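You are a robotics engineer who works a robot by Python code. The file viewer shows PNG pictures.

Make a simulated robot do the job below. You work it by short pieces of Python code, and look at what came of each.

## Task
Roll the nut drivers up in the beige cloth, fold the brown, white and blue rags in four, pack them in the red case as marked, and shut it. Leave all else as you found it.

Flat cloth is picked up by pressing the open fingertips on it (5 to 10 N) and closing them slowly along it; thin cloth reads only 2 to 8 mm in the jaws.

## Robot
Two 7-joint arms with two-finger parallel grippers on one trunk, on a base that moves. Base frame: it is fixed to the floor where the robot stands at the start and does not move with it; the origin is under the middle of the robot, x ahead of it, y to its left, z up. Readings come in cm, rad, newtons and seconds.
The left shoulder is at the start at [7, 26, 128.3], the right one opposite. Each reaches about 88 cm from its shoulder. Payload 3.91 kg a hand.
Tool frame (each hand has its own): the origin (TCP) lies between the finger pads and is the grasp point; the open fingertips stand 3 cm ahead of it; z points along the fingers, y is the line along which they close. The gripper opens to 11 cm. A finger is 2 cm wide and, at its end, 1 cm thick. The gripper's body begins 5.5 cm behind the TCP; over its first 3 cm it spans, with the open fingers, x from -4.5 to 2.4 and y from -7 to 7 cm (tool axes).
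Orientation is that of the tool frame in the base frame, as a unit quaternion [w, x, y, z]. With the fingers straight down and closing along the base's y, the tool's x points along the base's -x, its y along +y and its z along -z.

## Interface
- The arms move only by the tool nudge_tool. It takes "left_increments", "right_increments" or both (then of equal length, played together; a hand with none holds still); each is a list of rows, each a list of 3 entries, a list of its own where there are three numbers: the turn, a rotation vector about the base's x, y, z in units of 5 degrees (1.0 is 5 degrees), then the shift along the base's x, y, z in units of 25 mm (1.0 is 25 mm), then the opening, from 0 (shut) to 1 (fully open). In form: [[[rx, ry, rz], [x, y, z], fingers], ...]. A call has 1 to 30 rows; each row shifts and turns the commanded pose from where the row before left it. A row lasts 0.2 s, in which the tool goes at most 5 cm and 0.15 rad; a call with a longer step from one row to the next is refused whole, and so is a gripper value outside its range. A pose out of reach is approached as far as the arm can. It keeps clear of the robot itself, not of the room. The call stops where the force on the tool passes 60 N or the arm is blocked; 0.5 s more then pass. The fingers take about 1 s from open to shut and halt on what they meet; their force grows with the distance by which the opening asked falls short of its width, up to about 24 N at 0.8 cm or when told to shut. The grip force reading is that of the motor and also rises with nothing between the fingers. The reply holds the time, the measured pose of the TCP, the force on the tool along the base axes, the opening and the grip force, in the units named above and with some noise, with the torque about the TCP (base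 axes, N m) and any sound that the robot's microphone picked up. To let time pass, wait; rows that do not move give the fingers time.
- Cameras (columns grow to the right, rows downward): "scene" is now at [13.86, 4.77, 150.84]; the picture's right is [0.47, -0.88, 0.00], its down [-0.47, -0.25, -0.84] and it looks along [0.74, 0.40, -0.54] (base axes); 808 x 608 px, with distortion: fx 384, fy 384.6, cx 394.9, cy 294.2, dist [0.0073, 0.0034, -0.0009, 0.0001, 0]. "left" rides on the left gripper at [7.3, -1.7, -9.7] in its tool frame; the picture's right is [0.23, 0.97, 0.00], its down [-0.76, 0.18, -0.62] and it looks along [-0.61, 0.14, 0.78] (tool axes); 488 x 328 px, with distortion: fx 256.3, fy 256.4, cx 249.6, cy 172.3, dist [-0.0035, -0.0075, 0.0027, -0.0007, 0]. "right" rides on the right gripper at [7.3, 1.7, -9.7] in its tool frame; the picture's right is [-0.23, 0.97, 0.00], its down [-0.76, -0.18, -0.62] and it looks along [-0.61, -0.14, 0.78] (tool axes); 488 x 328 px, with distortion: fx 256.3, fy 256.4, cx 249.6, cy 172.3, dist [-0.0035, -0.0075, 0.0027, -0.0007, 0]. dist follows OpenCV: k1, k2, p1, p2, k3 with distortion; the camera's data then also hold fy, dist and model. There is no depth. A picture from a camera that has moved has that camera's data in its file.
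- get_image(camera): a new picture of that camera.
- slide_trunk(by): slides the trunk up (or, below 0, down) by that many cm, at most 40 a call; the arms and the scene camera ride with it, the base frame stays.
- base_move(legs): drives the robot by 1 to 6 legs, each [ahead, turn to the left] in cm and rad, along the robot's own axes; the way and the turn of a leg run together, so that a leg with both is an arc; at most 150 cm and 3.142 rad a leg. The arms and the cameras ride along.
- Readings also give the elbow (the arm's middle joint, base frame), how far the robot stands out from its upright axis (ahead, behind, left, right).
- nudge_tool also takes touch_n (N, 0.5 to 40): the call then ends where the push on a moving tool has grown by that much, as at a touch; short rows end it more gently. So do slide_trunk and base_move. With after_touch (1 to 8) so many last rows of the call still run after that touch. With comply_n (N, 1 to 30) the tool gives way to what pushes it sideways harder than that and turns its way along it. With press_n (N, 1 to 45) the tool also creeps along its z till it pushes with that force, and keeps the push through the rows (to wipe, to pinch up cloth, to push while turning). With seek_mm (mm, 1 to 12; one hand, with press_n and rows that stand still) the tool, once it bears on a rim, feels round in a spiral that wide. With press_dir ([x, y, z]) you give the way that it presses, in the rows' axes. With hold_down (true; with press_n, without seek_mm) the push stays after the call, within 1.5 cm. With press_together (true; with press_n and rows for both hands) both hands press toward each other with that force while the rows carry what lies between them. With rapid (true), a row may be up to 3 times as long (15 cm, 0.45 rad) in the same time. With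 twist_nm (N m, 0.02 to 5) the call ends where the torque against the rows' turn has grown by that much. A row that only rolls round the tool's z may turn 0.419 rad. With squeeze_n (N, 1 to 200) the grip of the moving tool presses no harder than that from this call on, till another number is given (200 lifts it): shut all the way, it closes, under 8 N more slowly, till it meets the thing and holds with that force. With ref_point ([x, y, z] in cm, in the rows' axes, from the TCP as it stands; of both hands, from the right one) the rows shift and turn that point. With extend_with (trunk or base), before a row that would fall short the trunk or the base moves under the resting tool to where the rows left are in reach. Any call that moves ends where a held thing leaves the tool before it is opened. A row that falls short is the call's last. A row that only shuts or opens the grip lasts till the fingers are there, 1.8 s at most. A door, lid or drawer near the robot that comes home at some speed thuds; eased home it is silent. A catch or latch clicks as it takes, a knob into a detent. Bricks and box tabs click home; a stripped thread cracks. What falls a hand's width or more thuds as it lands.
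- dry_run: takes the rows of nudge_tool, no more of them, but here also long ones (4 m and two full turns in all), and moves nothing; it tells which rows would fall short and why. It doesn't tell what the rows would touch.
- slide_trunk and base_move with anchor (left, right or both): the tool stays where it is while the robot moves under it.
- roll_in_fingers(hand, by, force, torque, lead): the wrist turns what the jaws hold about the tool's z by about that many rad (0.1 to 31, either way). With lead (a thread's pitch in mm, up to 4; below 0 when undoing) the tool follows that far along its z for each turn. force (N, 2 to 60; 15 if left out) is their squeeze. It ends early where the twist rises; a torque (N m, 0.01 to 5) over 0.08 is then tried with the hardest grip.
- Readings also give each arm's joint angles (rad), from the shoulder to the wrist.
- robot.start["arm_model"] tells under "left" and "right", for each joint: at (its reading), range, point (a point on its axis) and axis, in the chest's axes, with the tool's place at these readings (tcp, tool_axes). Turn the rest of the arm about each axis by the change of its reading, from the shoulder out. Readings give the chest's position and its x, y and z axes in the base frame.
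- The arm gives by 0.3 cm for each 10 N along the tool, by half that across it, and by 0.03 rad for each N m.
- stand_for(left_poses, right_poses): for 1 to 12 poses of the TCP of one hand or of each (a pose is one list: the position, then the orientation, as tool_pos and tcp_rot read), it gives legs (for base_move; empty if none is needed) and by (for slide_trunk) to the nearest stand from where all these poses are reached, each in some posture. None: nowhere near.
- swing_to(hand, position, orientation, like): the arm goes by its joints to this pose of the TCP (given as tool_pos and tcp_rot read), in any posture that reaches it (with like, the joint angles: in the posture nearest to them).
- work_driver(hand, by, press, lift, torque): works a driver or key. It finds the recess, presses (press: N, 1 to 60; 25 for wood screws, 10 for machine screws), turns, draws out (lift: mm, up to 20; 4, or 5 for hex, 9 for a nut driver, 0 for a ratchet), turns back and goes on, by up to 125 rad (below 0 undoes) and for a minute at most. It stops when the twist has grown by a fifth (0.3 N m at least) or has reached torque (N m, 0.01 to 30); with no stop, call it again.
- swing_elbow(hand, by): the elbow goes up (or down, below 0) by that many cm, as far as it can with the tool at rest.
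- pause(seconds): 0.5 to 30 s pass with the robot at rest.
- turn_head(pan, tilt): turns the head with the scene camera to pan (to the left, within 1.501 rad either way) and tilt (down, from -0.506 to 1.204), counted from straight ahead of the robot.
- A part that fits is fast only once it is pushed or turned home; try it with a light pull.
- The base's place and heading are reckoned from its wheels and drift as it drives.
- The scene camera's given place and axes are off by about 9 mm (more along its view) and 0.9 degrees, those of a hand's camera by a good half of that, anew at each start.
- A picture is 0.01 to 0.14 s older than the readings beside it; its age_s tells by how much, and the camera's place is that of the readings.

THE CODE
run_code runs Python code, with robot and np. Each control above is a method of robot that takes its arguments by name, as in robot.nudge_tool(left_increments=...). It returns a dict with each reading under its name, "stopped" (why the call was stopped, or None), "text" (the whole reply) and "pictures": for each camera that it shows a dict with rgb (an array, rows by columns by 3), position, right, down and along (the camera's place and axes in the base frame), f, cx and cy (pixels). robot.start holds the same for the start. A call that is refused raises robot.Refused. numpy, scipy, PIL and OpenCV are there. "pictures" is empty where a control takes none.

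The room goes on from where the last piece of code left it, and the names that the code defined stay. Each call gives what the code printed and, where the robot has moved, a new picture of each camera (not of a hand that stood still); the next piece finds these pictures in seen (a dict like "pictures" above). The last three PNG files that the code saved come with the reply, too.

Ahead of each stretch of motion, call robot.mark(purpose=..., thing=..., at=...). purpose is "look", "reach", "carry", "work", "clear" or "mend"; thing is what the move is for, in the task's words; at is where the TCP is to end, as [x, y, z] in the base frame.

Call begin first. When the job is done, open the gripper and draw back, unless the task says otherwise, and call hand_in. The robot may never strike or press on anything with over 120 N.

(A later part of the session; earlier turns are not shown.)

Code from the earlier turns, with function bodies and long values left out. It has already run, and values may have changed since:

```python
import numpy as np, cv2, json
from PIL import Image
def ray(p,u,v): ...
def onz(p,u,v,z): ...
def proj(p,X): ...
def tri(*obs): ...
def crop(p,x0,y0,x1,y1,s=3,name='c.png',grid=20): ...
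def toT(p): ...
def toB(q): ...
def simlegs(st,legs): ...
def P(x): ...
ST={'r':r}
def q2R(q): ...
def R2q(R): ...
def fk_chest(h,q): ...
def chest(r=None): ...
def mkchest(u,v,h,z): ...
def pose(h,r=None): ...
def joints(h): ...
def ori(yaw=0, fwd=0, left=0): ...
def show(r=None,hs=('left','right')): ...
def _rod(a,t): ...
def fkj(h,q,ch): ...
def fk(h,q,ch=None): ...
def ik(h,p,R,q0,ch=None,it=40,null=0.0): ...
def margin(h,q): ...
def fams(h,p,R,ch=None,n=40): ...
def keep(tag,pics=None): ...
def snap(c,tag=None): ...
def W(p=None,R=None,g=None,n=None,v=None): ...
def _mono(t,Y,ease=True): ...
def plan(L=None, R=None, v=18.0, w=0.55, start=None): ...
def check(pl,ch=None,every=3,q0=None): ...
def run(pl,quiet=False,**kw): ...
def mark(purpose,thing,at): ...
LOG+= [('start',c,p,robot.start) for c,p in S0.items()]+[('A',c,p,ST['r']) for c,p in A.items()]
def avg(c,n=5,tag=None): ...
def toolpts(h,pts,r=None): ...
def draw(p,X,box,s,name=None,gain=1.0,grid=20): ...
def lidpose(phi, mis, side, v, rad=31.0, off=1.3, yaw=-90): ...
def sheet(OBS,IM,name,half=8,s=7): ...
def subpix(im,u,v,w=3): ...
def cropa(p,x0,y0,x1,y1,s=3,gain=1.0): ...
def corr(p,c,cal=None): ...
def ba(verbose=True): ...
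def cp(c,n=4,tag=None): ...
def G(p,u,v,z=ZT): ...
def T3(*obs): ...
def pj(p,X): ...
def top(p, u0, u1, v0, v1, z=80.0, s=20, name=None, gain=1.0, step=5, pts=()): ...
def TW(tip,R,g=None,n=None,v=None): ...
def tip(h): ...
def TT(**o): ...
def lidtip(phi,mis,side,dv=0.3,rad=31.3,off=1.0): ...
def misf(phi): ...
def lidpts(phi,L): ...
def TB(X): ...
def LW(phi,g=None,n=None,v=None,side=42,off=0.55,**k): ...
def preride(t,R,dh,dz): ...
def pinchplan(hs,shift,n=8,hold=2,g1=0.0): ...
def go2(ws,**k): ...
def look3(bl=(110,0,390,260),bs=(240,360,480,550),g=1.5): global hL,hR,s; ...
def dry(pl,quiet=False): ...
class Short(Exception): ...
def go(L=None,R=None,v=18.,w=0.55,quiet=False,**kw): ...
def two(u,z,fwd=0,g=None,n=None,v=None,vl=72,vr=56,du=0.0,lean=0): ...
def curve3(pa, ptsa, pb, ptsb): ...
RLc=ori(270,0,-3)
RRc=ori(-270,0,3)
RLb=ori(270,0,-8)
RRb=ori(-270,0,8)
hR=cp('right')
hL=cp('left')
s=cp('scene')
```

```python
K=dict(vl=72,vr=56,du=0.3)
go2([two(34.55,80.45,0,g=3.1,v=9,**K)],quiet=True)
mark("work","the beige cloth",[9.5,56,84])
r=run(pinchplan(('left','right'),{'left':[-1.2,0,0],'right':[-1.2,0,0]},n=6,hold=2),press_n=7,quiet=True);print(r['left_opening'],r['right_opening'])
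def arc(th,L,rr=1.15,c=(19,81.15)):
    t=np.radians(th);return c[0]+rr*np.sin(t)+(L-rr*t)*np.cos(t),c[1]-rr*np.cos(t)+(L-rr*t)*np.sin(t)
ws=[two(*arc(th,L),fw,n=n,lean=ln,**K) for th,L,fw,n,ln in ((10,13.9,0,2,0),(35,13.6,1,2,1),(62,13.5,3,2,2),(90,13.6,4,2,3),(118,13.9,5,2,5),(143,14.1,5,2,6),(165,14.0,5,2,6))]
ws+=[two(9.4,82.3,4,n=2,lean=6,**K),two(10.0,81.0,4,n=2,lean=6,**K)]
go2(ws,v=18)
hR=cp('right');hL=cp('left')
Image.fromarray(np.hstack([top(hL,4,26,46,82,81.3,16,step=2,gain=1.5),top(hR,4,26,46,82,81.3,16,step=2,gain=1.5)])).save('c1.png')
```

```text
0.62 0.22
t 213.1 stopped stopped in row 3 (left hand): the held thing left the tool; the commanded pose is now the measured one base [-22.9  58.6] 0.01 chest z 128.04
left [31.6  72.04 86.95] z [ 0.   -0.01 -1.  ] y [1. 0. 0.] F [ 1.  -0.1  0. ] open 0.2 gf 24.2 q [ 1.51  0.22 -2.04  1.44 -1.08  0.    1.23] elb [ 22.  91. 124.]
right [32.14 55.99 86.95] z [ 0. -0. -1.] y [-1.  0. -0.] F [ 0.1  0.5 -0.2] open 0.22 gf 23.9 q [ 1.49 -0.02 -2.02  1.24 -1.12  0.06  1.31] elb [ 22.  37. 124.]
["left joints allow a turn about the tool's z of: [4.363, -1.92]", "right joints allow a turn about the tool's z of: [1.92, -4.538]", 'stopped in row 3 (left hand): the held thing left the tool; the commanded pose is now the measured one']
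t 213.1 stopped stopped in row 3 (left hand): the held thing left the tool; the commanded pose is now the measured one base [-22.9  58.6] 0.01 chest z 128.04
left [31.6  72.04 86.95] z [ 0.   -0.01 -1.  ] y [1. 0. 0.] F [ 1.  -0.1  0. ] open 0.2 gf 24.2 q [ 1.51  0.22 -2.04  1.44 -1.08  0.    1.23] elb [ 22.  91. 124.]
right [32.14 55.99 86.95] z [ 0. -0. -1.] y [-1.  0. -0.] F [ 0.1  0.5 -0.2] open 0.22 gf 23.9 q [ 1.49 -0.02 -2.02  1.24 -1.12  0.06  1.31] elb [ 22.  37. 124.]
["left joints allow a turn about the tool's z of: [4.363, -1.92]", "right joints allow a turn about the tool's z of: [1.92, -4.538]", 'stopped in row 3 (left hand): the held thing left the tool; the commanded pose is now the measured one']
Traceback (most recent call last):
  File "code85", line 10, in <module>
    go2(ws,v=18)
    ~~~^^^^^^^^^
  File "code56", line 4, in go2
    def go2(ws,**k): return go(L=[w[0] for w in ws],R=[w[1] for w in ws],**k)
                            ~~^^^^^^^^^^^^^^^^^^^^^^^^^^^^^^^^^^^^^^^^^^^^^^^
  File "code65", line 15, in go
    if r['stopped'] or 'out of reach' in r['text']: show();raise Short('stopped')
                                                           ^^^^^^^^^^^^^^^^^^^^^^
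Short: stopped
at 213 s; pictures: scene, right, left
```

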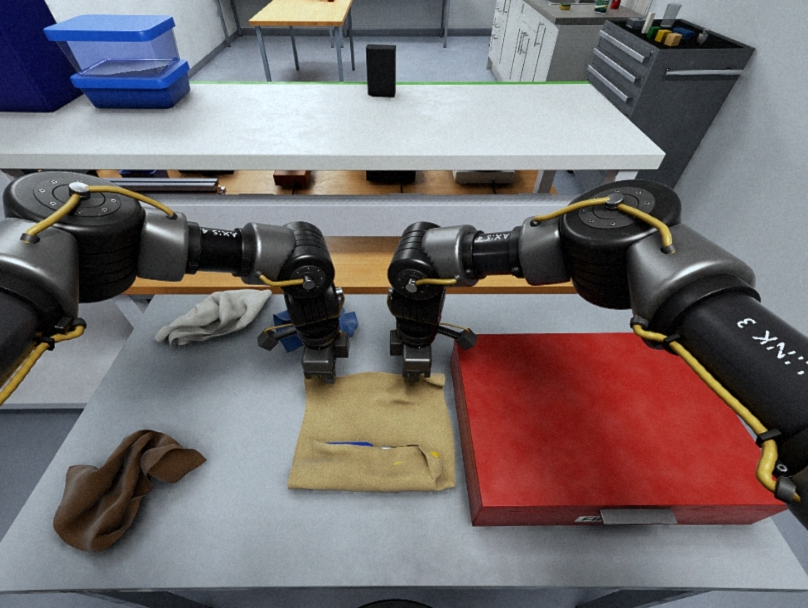

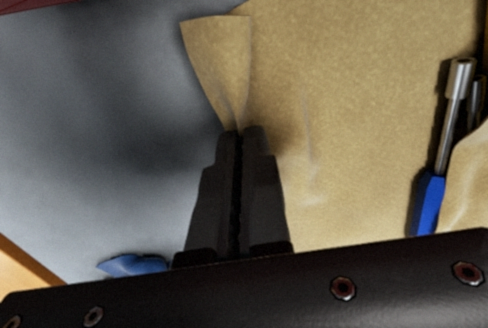

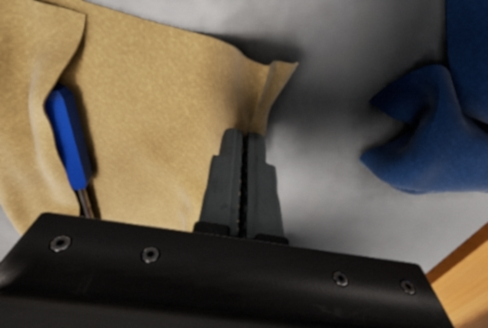

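```python
go2(ws[1:],v=18)
hR=cp('right');hL=cp('left')
Image.fromarray(np.hstack([top(hL,4,26,46,82,81.3,16,step=2,gain=1.5),top(hR,4,26,46,82,81.3,16,step=2,gain=1.5)])).save('c1.png')
```

```text
t 216.6 stopped None base [-22.9  58.6] 0.01 chest z 128.06
left [ 9.37 72.33 84.04] z [ 0.07 -0.11 -0.99] y [ 1.   -0.    0.07] F [ 0.8 -0.2  0.4] open 0.2 gf 24.3 q [ 1.31  0.33 -2.06  2.23 -1.15 -0.63  1.79] elb [ 19.  95. 117.]
right [10.08 55.68 84.03] z [ 0.07  0.11 -0.99] y [-1.    0.   -0.07] F [0.5 0.9 0.7] open 0.22 gf 24.0 q [ 1.35  0.03 -2.06  2.05 -1.14 -0.53  1.98] elb [ 22.  35. 118.]
["left joints allow a turn about the tool's z of: [4.712, -1.222]", "right joints allow a turn about the tool's z of: [1.047, -5.061]"]
at 217 s; pictures: scene, right, left, c1.png
```

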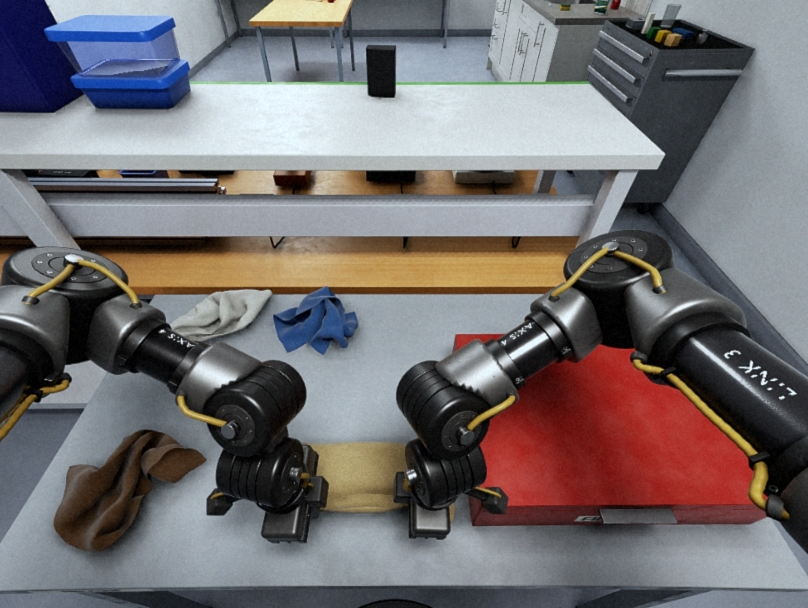

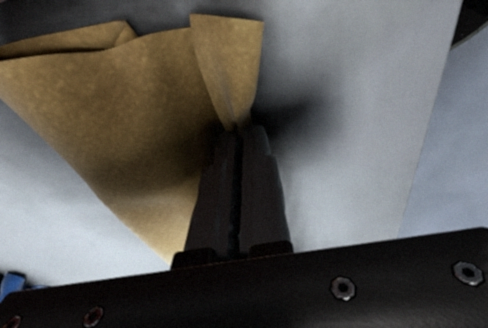

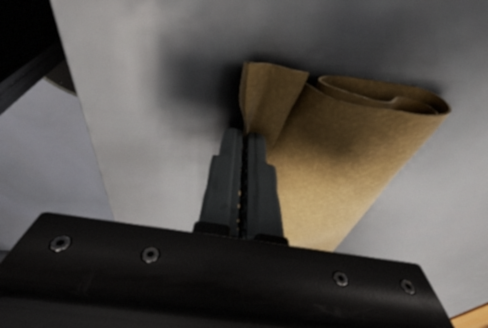

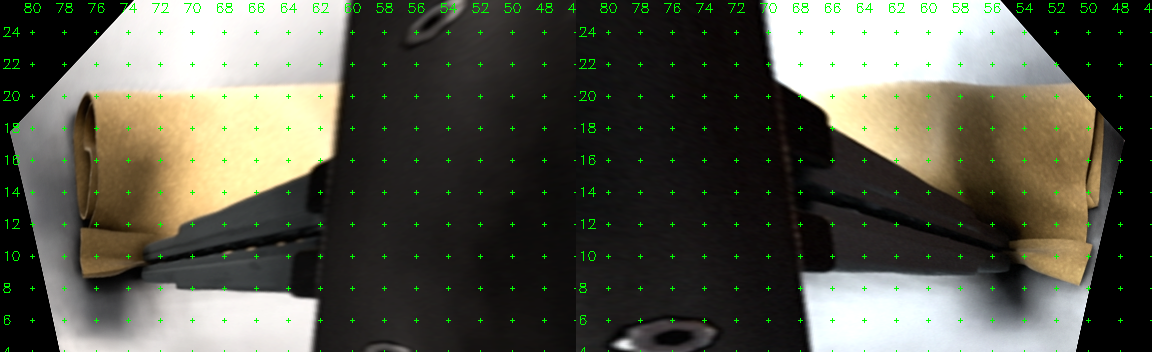

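```python
mark("clear","the roll of nut drivers",[19,42,102])
go2([two(10.0,81.4,4,g=2.6,n=3,lean=6,**K),two(10.6,86,2,g=4,n=3,lean=6,**K)],v=12,quiet=True)
go(L=[TW([19,84,99],ori(270,0,-5),6)],R=[TW([19,42,99],ori(-270,0,5),6)],v=20)
s=cp('scene',tag='G');hR=cp('right',tag='G');hL=cp('left',tag='G')
top(s,2,28,44,82,81,24,'c1.png',step=2);
```

```text
t 219.9 stopped None base [-22.9  58.6] 0.01 chest z 128.03
left [ 18.98  84.28 101.96] z [ 0.   -0.09 -1.  ] y [ 1. -0.  0.] F [ 0.6 -0.3  0.2] open 5.98 gf 0.1 q [ 1.81  0.75 -1.9   2.26 -1.24  0.04  1.47] elb [ 13. 109. 134.]
right [ 19.07  41.74 101.99] z [-0.    0.09 -1.  ] y [-1. -0.  0.] F [0.5 0.7 0.1] open 6.03 gf 0.0 q [ 1.79  0.52 -1.87  2.24 -1.22  0.02  1.71] elb [ 19.  17. 135.]
["left joints allow a turn about the tool's z of: [4.363, -1.396]", "right joints allow a turn about the tool's z of: [1.222, -4.712]"]
at 220 s; pictures: scene, right, left, c1.png
```

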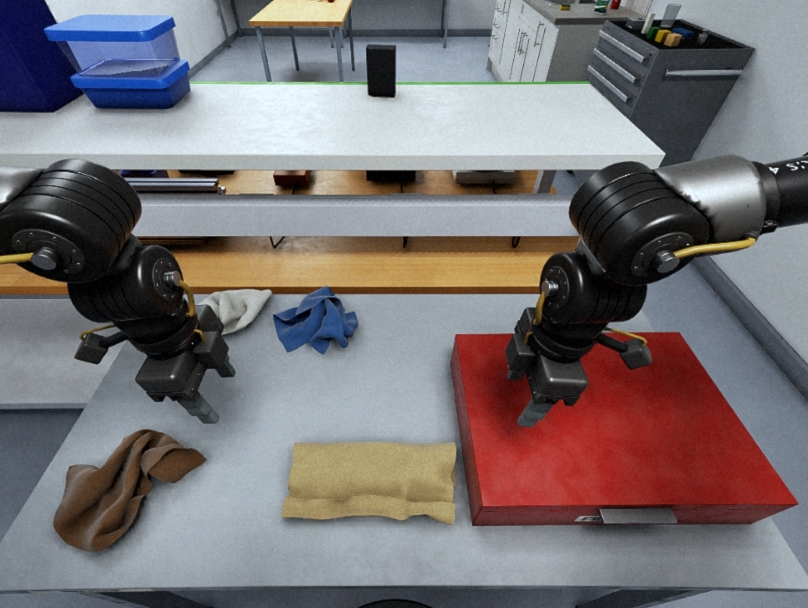

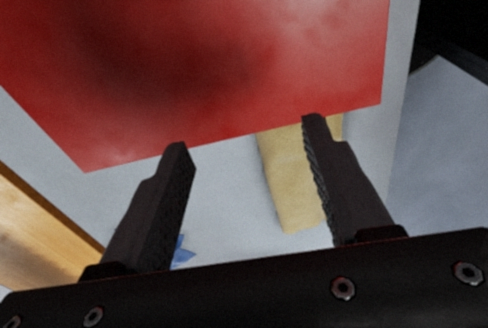

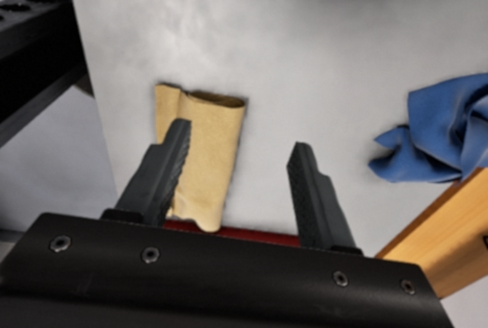

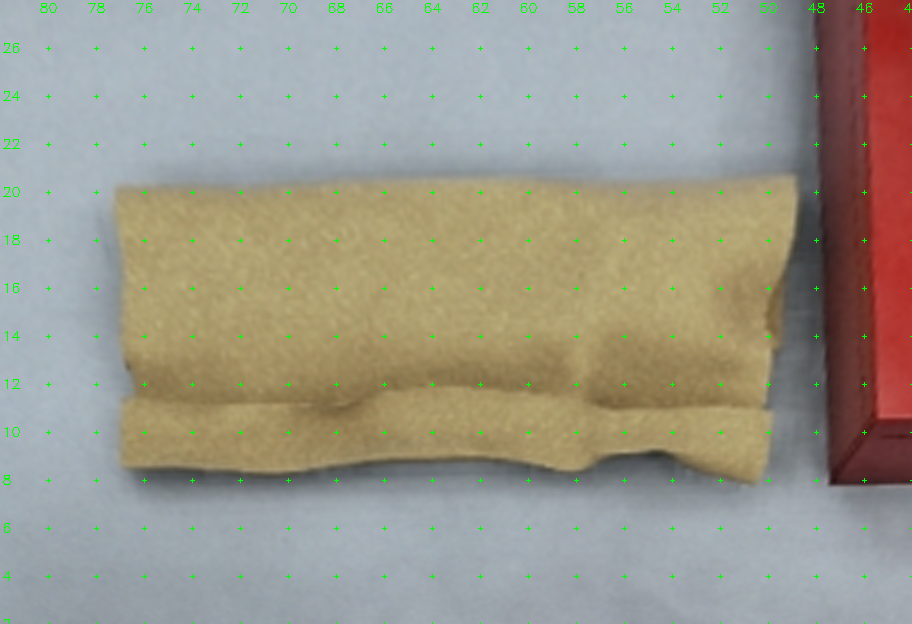

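```python
sG=s
def cmask(p,kind):
    a=cv2.GaussianBlur(p['rgb'],(0,0),0.7).astype(float);R_,G_,B_=a[...,0],a[...,1],a[...,2]
    return {'red':R_-G_,'beige':R_-B_}[kind]
REF={'lidBL':G(s,455.5,334.5,89.75),'lidFL':G(s,480.5,505.3,89.75),'tBL':G(s,153.5,295,80),'rollBL':G(s,294,443,81.2),'rollFL':G(s,282.5,517,80.6),'brownTip':G(s,206.5,459,80.8)}
print(REF)
x,y,hh=ST['r']['robot x, y, heading']
legs=[[-3,0.4],[0,1.13],[30,0],[8,-1.54]]
simlegs((x,y,hh),legs)
mark("reach","the brown rag",[18,120,102])
ST['r']=robot.base_move(legs=legs);show()
s=cp('scene',tag='H');hR=cp('right',tag='H');hL=cp('left',tag='H')
top(s,-2,62,40,124,80.2,13,'c1.png');
```

```text
{'lidBL': array([37.87, 48.06, 89.75]), 'lidFL': array([ 8.11, 47.48, 89.75]), 'tBL': array([ 56.82, 119.28,  80.  ]), 'rollBL': array([20.01, 77.14, 81.2 ]), 'rollFL': array([ 8.6 , 76.75, 80.6 ]), 'brownTip': array([17.21, 91.68, 80.8 ])}
[-25.8  58. ] 0.41
[-25.8  58. ] 1.54
[-24.8  88. ] 1.54
[-19.7  93. ] -0.0
t 230.2 stopped None base [-17.8  92.3] -0.052 chest z 128.02
left [ 25.27 115.18 101.92] z [-0.   -0.09 -1.  ] y [ 1.   -0.07  0.  ] F [ 0.5 -0.4  0. ] open 5.98 gf 0.1 q [ 1.8   0.75 -1.9   2.25 -1.25  0.04  1.47] elb [ 21. 140. 134.]
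right [ 22.65  72.77 102.  ] z [ 0.    0.09 -1.  ] y [-1.    0.06  0.  ] F [0.5 0.6 0.1] open 6.03 gf 0.1 q [ 1.79  0.52 -1.87  2.24 -1.22  0.03  1.71] elb [ 21.  48. 135.]
at 230 s; pictures: scene, right, left, c1.png
```

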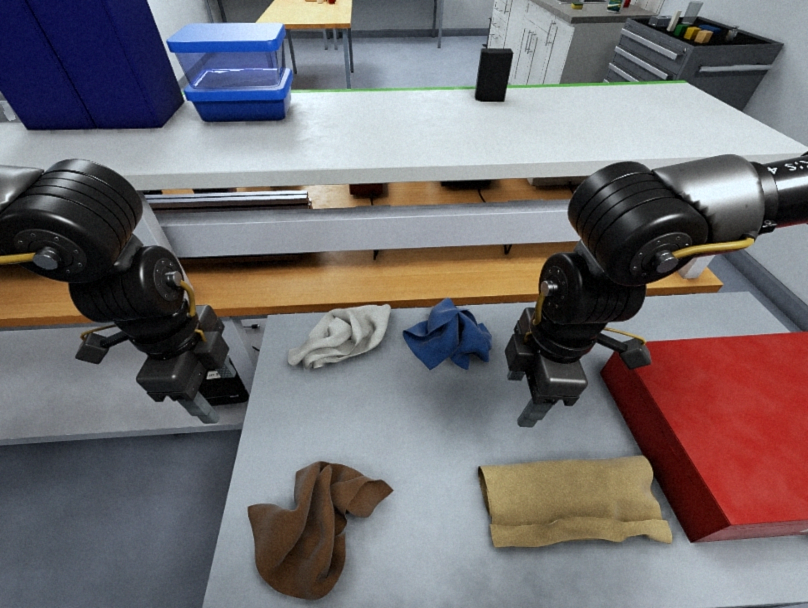

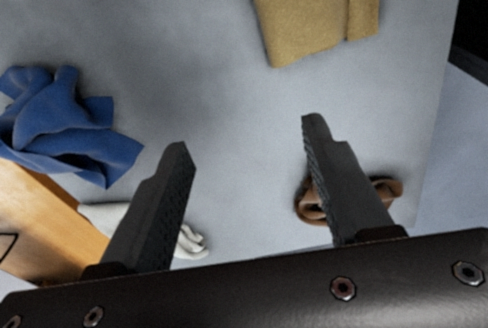

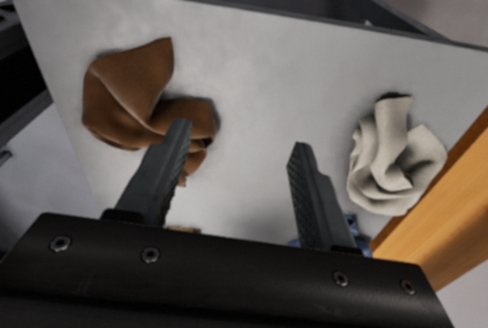

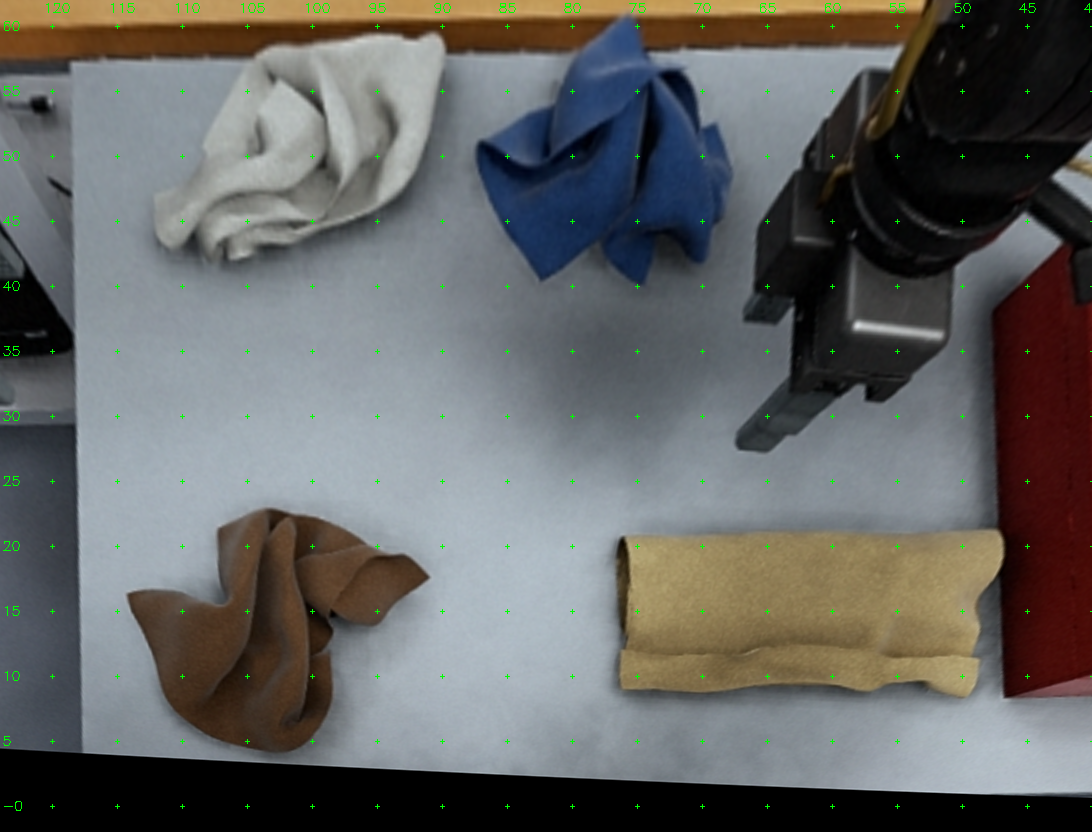

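```python
s=cp('scene',8);hL=cp('left',8)
Image.fromarray(np.hstack([draw(s,[],(238,450,398,605),5,gain=1.9,grid=10),draw(hL,[],(75,25,225,180),5,gain=1.9,grid=10)])).save('c1.png')
old=[x[2] for x in LOG if x[0]=='h7' and x[1]=='scene'][0]
Image.fromarray(np.hstack([draw(sG,[],(45,420,215,560),4,gain=1.9,grid=10),draw(old,[],(200,310,340,450),4,gain=1.9,grid=10)])).save('c2.png')
```

```text
at 230 s; pictures: c1.png, c2.png
```

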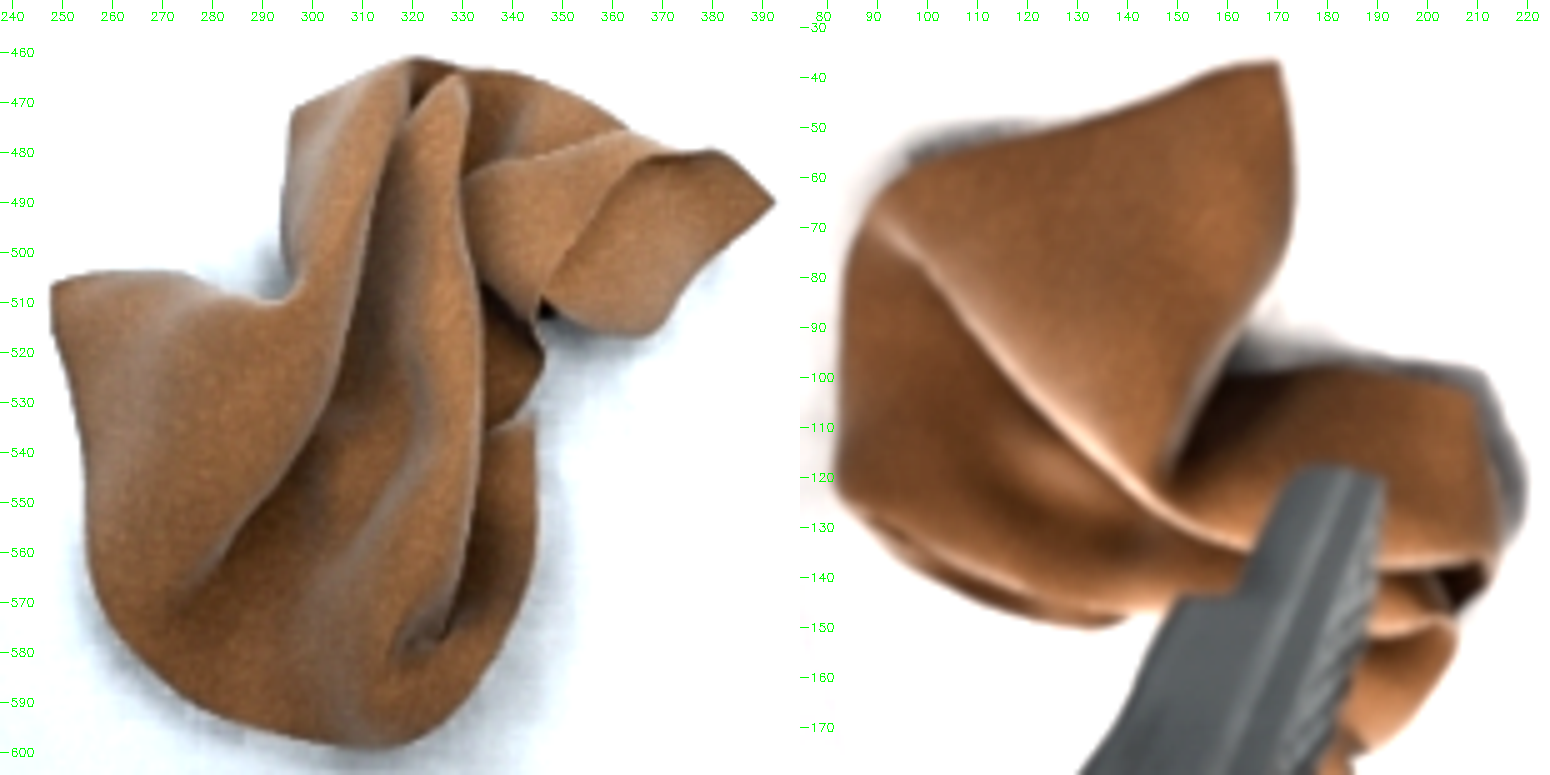

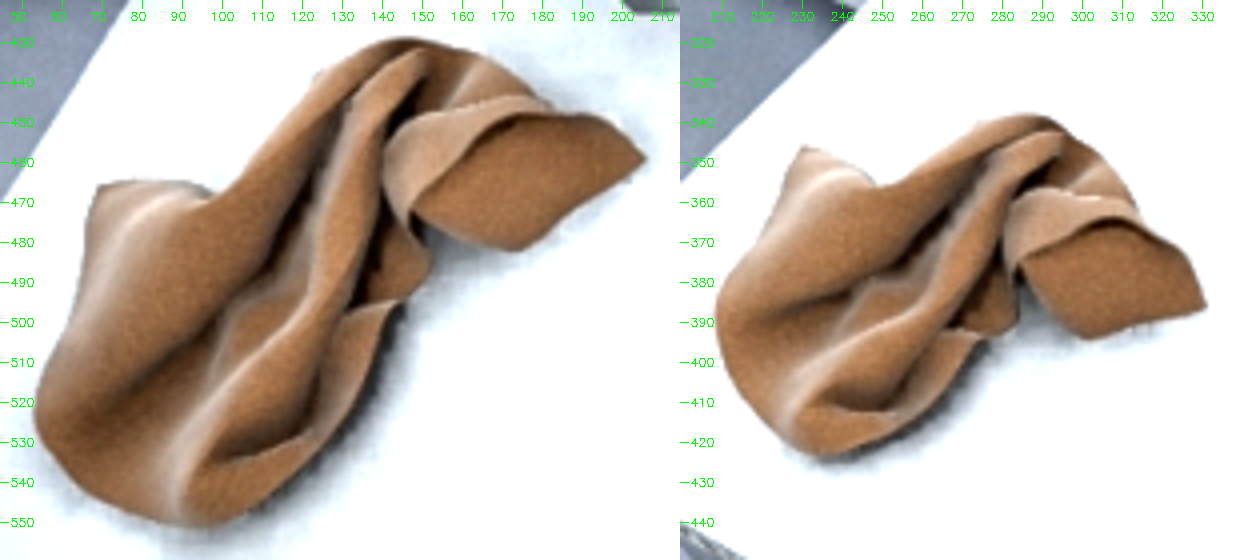

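```python
oldc=corr(old,'scene')
print('A',T3((s,248,506),(hL,170,37),(sG,69,466)),T3((s,248,506),(hL,170,37)))
print('D',T3((s,344,533),(sG,143,496.5)),T3((s,344,533),(sG,143,496.5),(oldc,274,393.5)))
print('B',T3((s,392.5,490),(sG,206,459)))
print('C',T3((s,296.5,471),(hL,209,102)))
eS=[(249,518),(253,535),(255,555),(260,574),(275,590),(295,597),(315,599),(330,590),(340,572),(345,552)]
eG=[(69,466),(66,485),(62,500),(55,515),(54,527),(62,540),(78,549),(95,552),(110,545),(125,532),(135,515),(143,496.5)]
print(curve3(s,eS,sG,eG))
print('D edge2',curve3(s,[(339,534.5),(335,536)],sG,[(143,496.5),(136,498),(131,500)]))
print('A edge2',curve3(s,[(258,504),(270,504),(282,508),(292,510)],hL,[(170,37),(173,55),(172,73),(160,95),(152,110),(147,122)]))
Image.fromarray(draw(cp('right',6),[],(280,160,420,240),7,gain=1.8,grid=10)).save('c1.png')
```

```text
A (array([ 16.25, 114.32,  80.42]), [0.21, 0.24, 0.41]) (array([ 16.42, 114.2 ,  80.16]), [0.0, 0.0])
D (array([10.98, 98.49, 82.74]), [0.32, 0.32]) (array([10.89, 98.52, 82.81]), [0.39, 0.25, 0.16])
B (array([16.84, 91.09, 82.17]), [0.15, 0.15])
C (array([ 21.23, 107.11,  80.58]), [0.05, 0.05])
[([14.4, 113.3, 81.3], 0.0), ([12.0, 112.1, 81.6], 0.02), ([17.1, 122.7, 43.2], 0.01), ([7.0, 109.8, 82.7], 0.01), ([5.0, 107.3, 83.4], 0.0), ([3.8, 104.0, 85.9], 0.0), ([4.1, 102.2, 80.9], 0.0), ([2.9, 98.3, 96.6], 0.01), ([3.9, 97.0, 99.8], 0.01), ([5.4, 96.4, 100.9], 0.0)]
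D edge2 [([11.3, 99.4, 81.3], 0.19), ([11.5, 100.1, 80.1], 0.07)]
A edge2 [([16.6, 112.7, 80.2], 0.01), ([16.5, 110.7, 80.2], 0.01), ([15.7, 108.6, 80.6], 0.0), ([14.6, 106.4, 83.1], 0.0)]
at 230 s; pictures: c1.png
```

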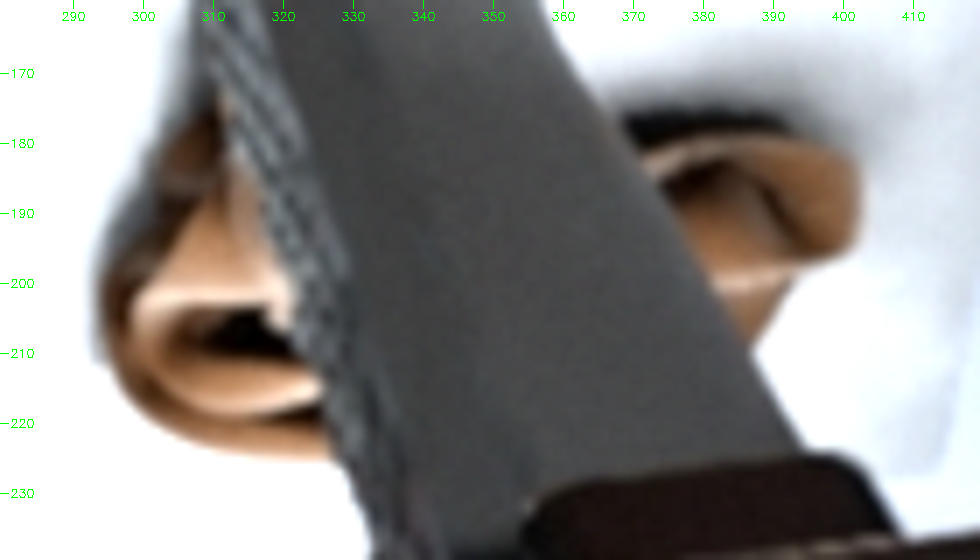

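```python
show()
```

```text
t 230.2 stopped None base [-17.8  92.3] -0.052 chest z 128.02
left [ 25.27 115.18 101.92] z [-0.   -0.09 -1.  ] y [ 1.   -0.07  0.  ] F [ 0.5 -0.4  0. ] open 5.98 gf 0.1 q [ 1.8   0.75 -1.9   2.25 -1.25  0.04  1.47] elb [ 21. 140. 134.]
right [ 22.65  72.77 102.  ] z [ 0.    0.09 -1.  ] y [-1.    0.06  0.  ] F [0.5 0.6 0.1] open 6.03 gf 0.1 q [ 1.79  0.52 -1.87  2.24 -1.22  0.03  1.71] elb [ 21.  48. 135.]
at 230 s; pictures: none, as the robot has not moved
```

```python
s=cp('scene');hL=cp('left');hR=cp('right')
Image.fromarray(np.clip(s['rgb'].astype(float)*1.2,0,255).astype(np.uint8)).resize((1616,1216),Image.BICUBIC).save('a.png')
Image.fromarray(np.hstack([draw(hL,[],(0,0,488,328),2,gain=1.4),draw(hR,[],(0,0,488,328),2,gain=1.4)])).save('b.png')
top(s,0,60,45,120,80.3,16,'c.png',1.3)
```

```text
at 230 s; pictures: a.png, b.png, c.png
```

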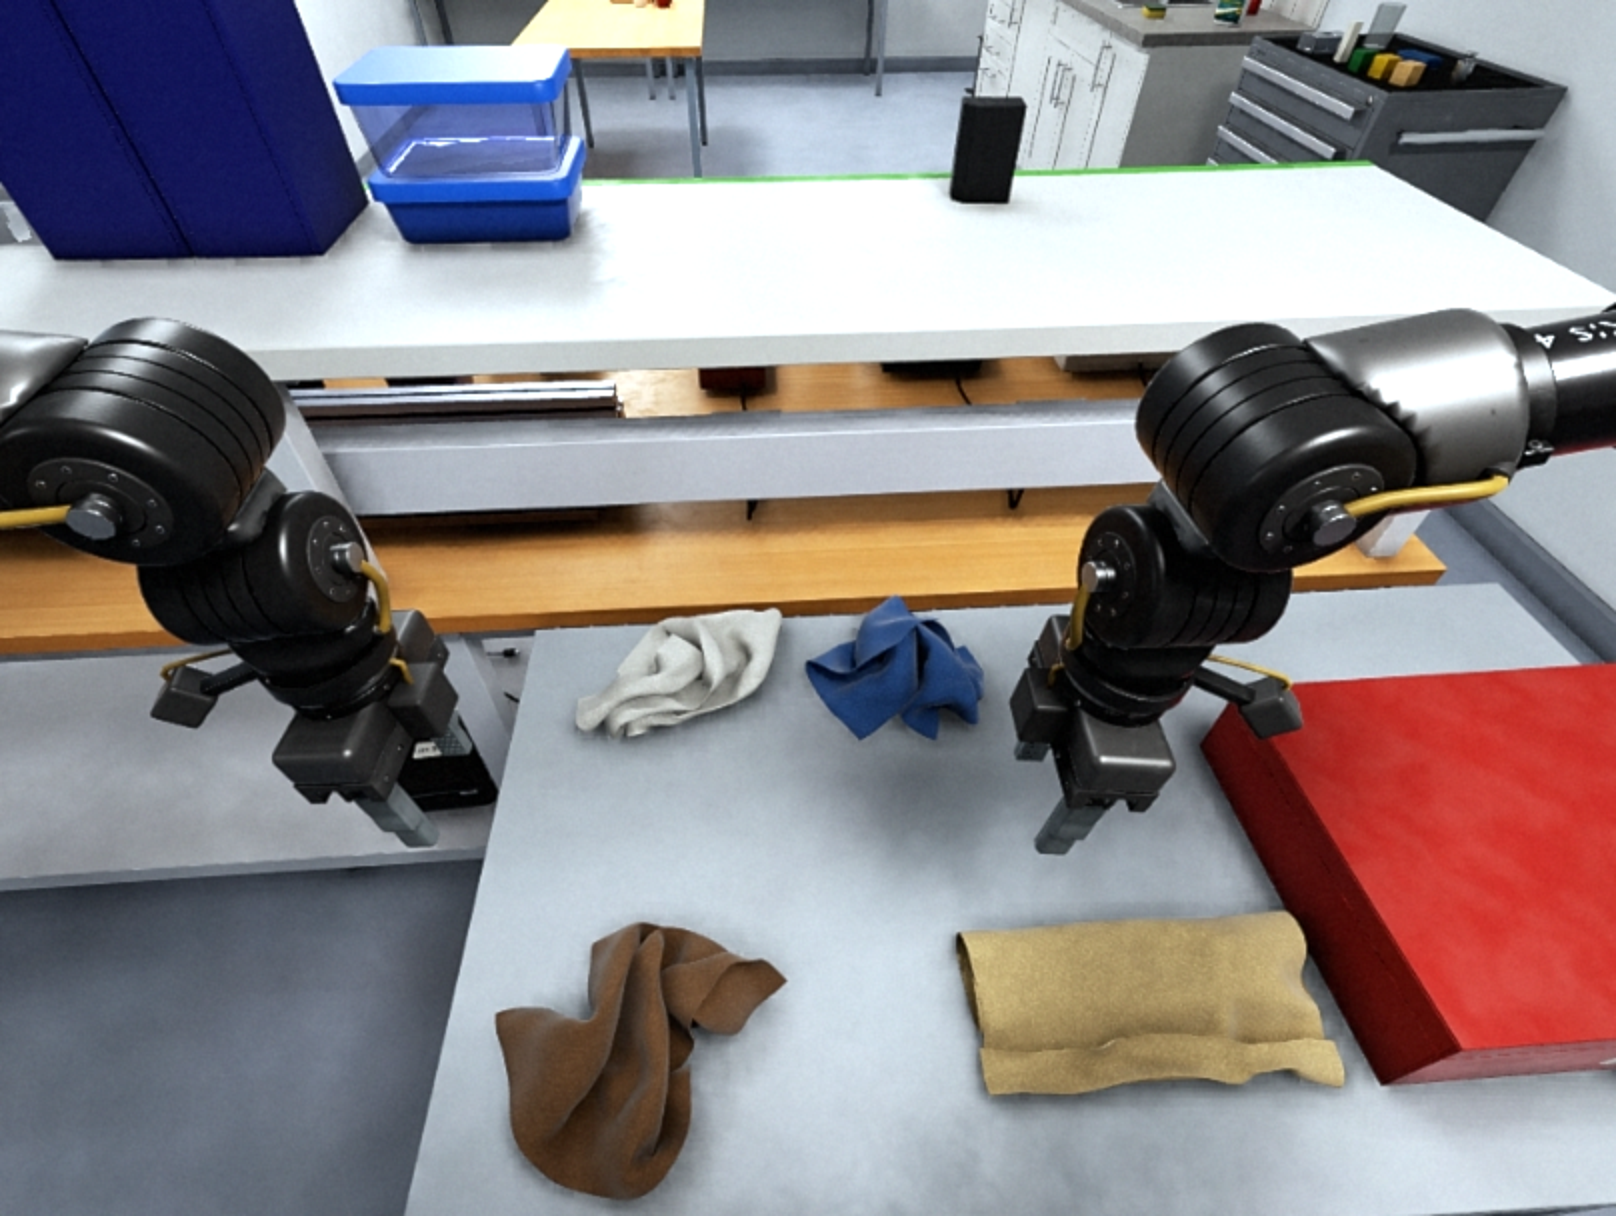

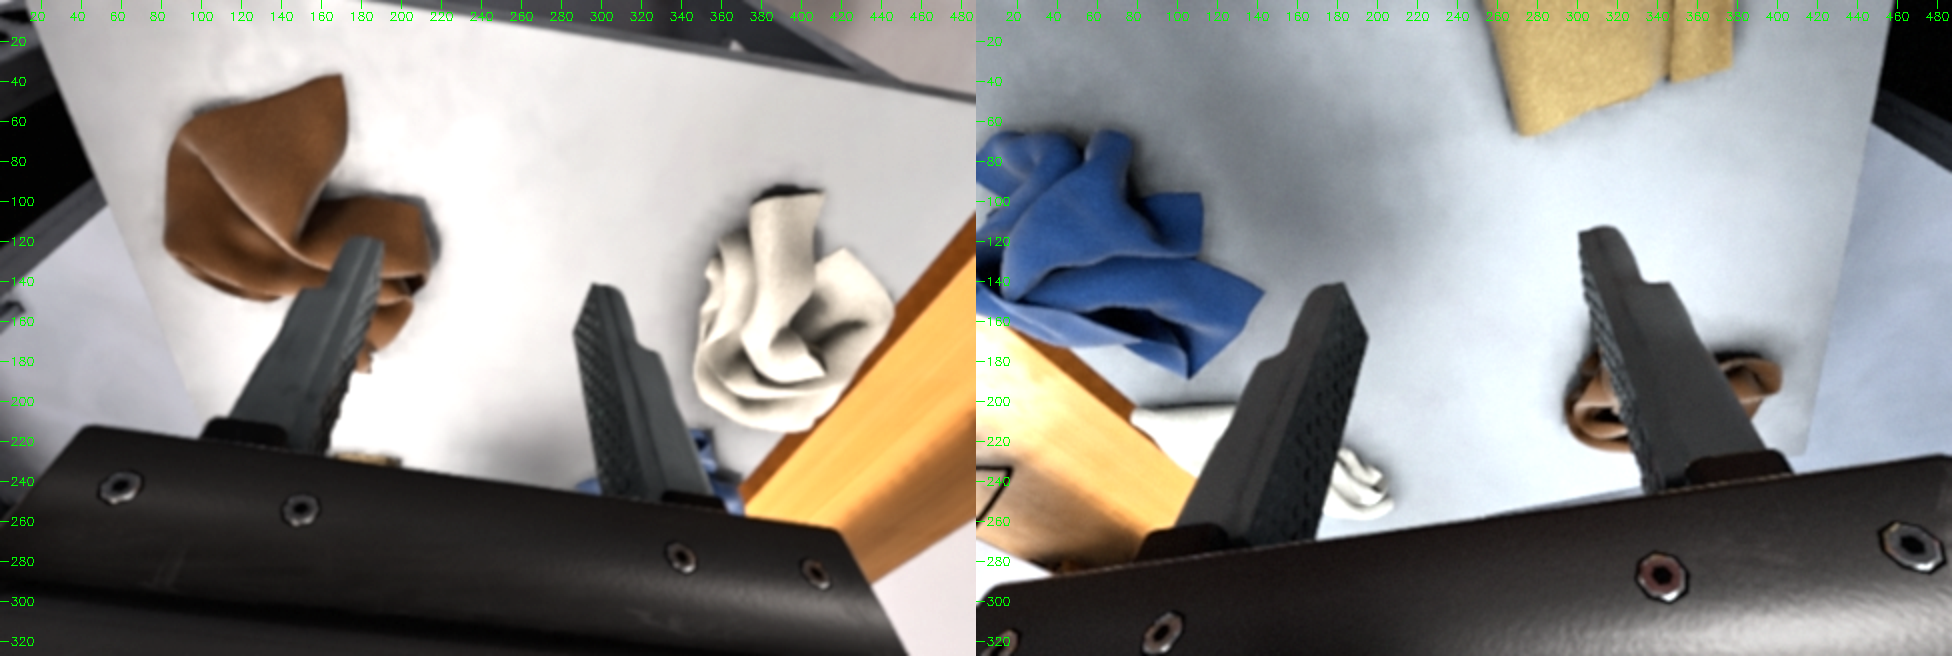

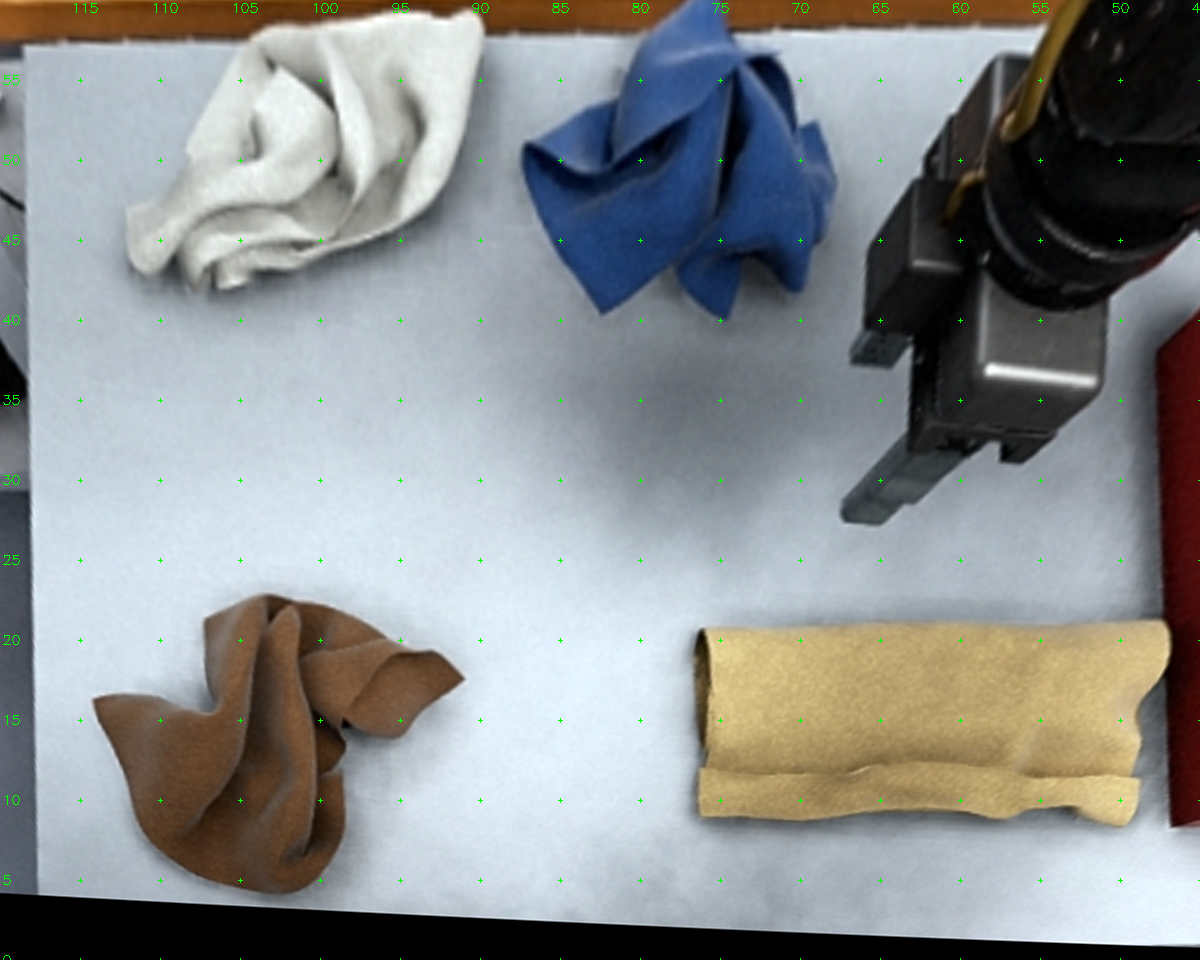

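```python
s=cp('scene',8)
draw(s,[],(236,450,406,608),8,'a.png',1.8,10)
Image.fromarray(np.hstack([draw(hL,[],(70,25,230,195),6,gain=1.8,grid=10),draw(hR,[],(280,160,420,330-2),6,gain=2.2,grid=10)[:1020] if False else cv2.resize(draw(hR,[],(280,150,420,250),6,gain=2.2,grid=10),(1020*140//100,1020))])).save('b.png')
```

```text
at 230 s; pictures: a.png
```

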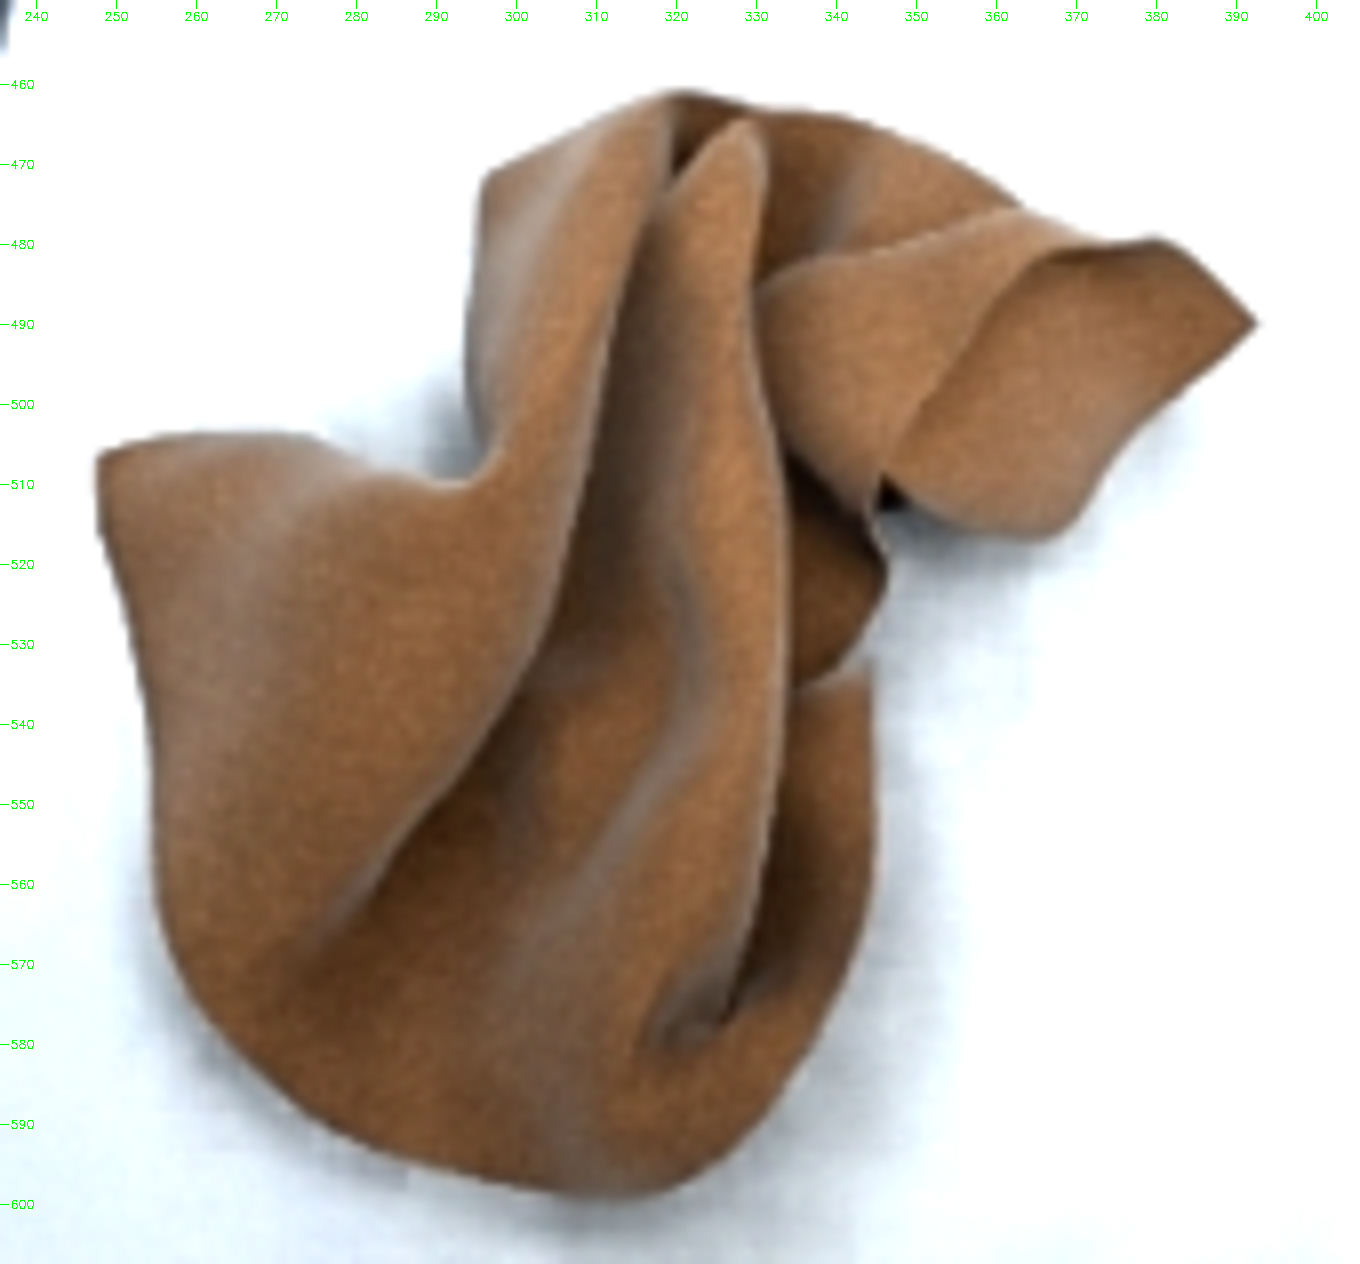

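```python
RA=ori(194,0,0);RD=ori(-180,0,20)
dA=np.array([np.cos(np.radians(284)),np.sin(np.radians(284)),0]);eA=np.array([np.cos(np.radians(194)),np.sin(np.radians(194)),0])
A=np.array([16.4,114.2,80.2]);cA=A+1.2*eA+dA*(0.7+1.6)
cD=np.array([9.9,99.1,81.2])
print(cA,RA[:,1],RD[:,2],RD[:,1])
L=[TW(cA*[1,1,0]+[0,0,85.5],RA,3.3)];R_=[TW(cD-5*RD[:,2],RD,2.2)]
pl=plan(L,R_);check(pl);print(dry(pl))
pl2=plan(L+[TW(cA*[1,1,0]+[0,0,80.2],RA,3.3)],R_+[TW(cD,RD,2.2)]);check(pl2);print(dry(pl2))
```

```text
[ 15.79206549 111.67801355  80.2       ] [ 0.2419219  -0.97029573  0.        ] [ 0.          0.34202014 -0.93969262] [ 1.22464680e-16 -9.39692621e-01 -3.42020143e-01]
left rows 16 worst (np.float64(0.0), 16) min margin 0.16 q end [ 1.48  0.48 -2.1   2.35 -1.2  -0.45  0.53] elbow [ 21. 131. 123.] [ 26. 140. 134.]
right rows 16 worst (np.float64(0.0), 16) min margin 0.19 q end [ 1.33 -0.05 -1.92  2.12 -1.06 -0.54  0.4 ] elbow [ 21.  48. 118.] [ 26.  69. 135.]
DRY(x1): ['every row is in reach']
True
left rows 18 worst (np.float64(0.0), 18) min margin 0.08 q end [ 1.34  0.5  -2.1   2.21 -1.16 -0.54  0.38] elbow [ 21. 131. 118.] [ 26. 140. 135.]
right rows 18 worst (np.float64(0.0), 18) min margin 0.11 q end [ 1.19 -0.05 -1.93  1.97 -1.02 -0.6   0.23] elbow [ 21.  48. 113.] [ 26.  69. 136.]
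DRY(x1): ['every row is in reach']
True
at 230 s; pictures: scene
```

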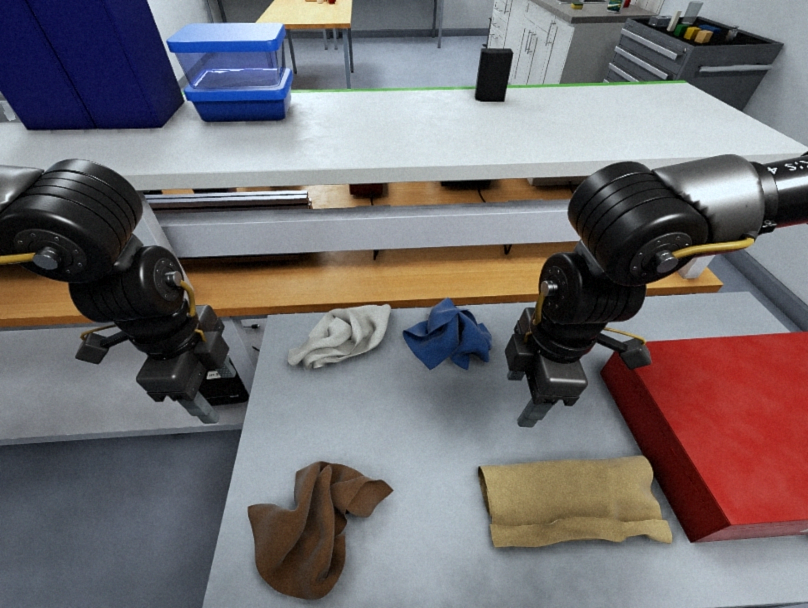

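```python
mark('reach','brown rag',cA+[0,0,3])
s0b,hL0b,hR0b=s,hL,hR
r=go(L,R_,v=16,w=0.6)
hL=cp('left');hR=cp('right');s=cp('scene')
Image.fromarray(np.hstack([draw(hL,[toB(A),toB(cA)],(130,0,380,240),3,gain=1.7),draw(hR,[toB([10.9,98.5,82.8]),toB(cD)],(110,0,360,240),3,gain=1.9)])).save('b.png')
draw(s,[],(200,420,440,608),5,'a.png',1.6,10)
```

```text
t 233.9 stopped None base [-17.8  92.3] -0.052 chest z 128.09
left [ 15.85 111.69  88.47] z [-0.  0. -1.] y [ 0.24 -0.97 -0.  ] F [ 0.5 -0.2 -0.1] open 3.19 gf 0.0 q [ 1.44  0.5  -2.04  2.35 -1.25 -0.44  0.52] elb [ 26. 132. 122.]
right [ 9.9  96.37 88.74] z [ 0.    0.34 -0.94] y [ 0.   -0.94 -0.34] F [1.2 1.  0.8] open 2.13 gf 0.0 q [ 1.35 -0.06 -1.95  2.12 -1.03 -0.55  0.41] elb [ 25.  69. 119.]
["left joints allow a turn about the tool's z of: [3.491, -2.443]", "right joints allow a turn about the tool's z of: [2.618, -3.491]"]
at 234 s; pictures: scene, right, left, b.png, a.png
```

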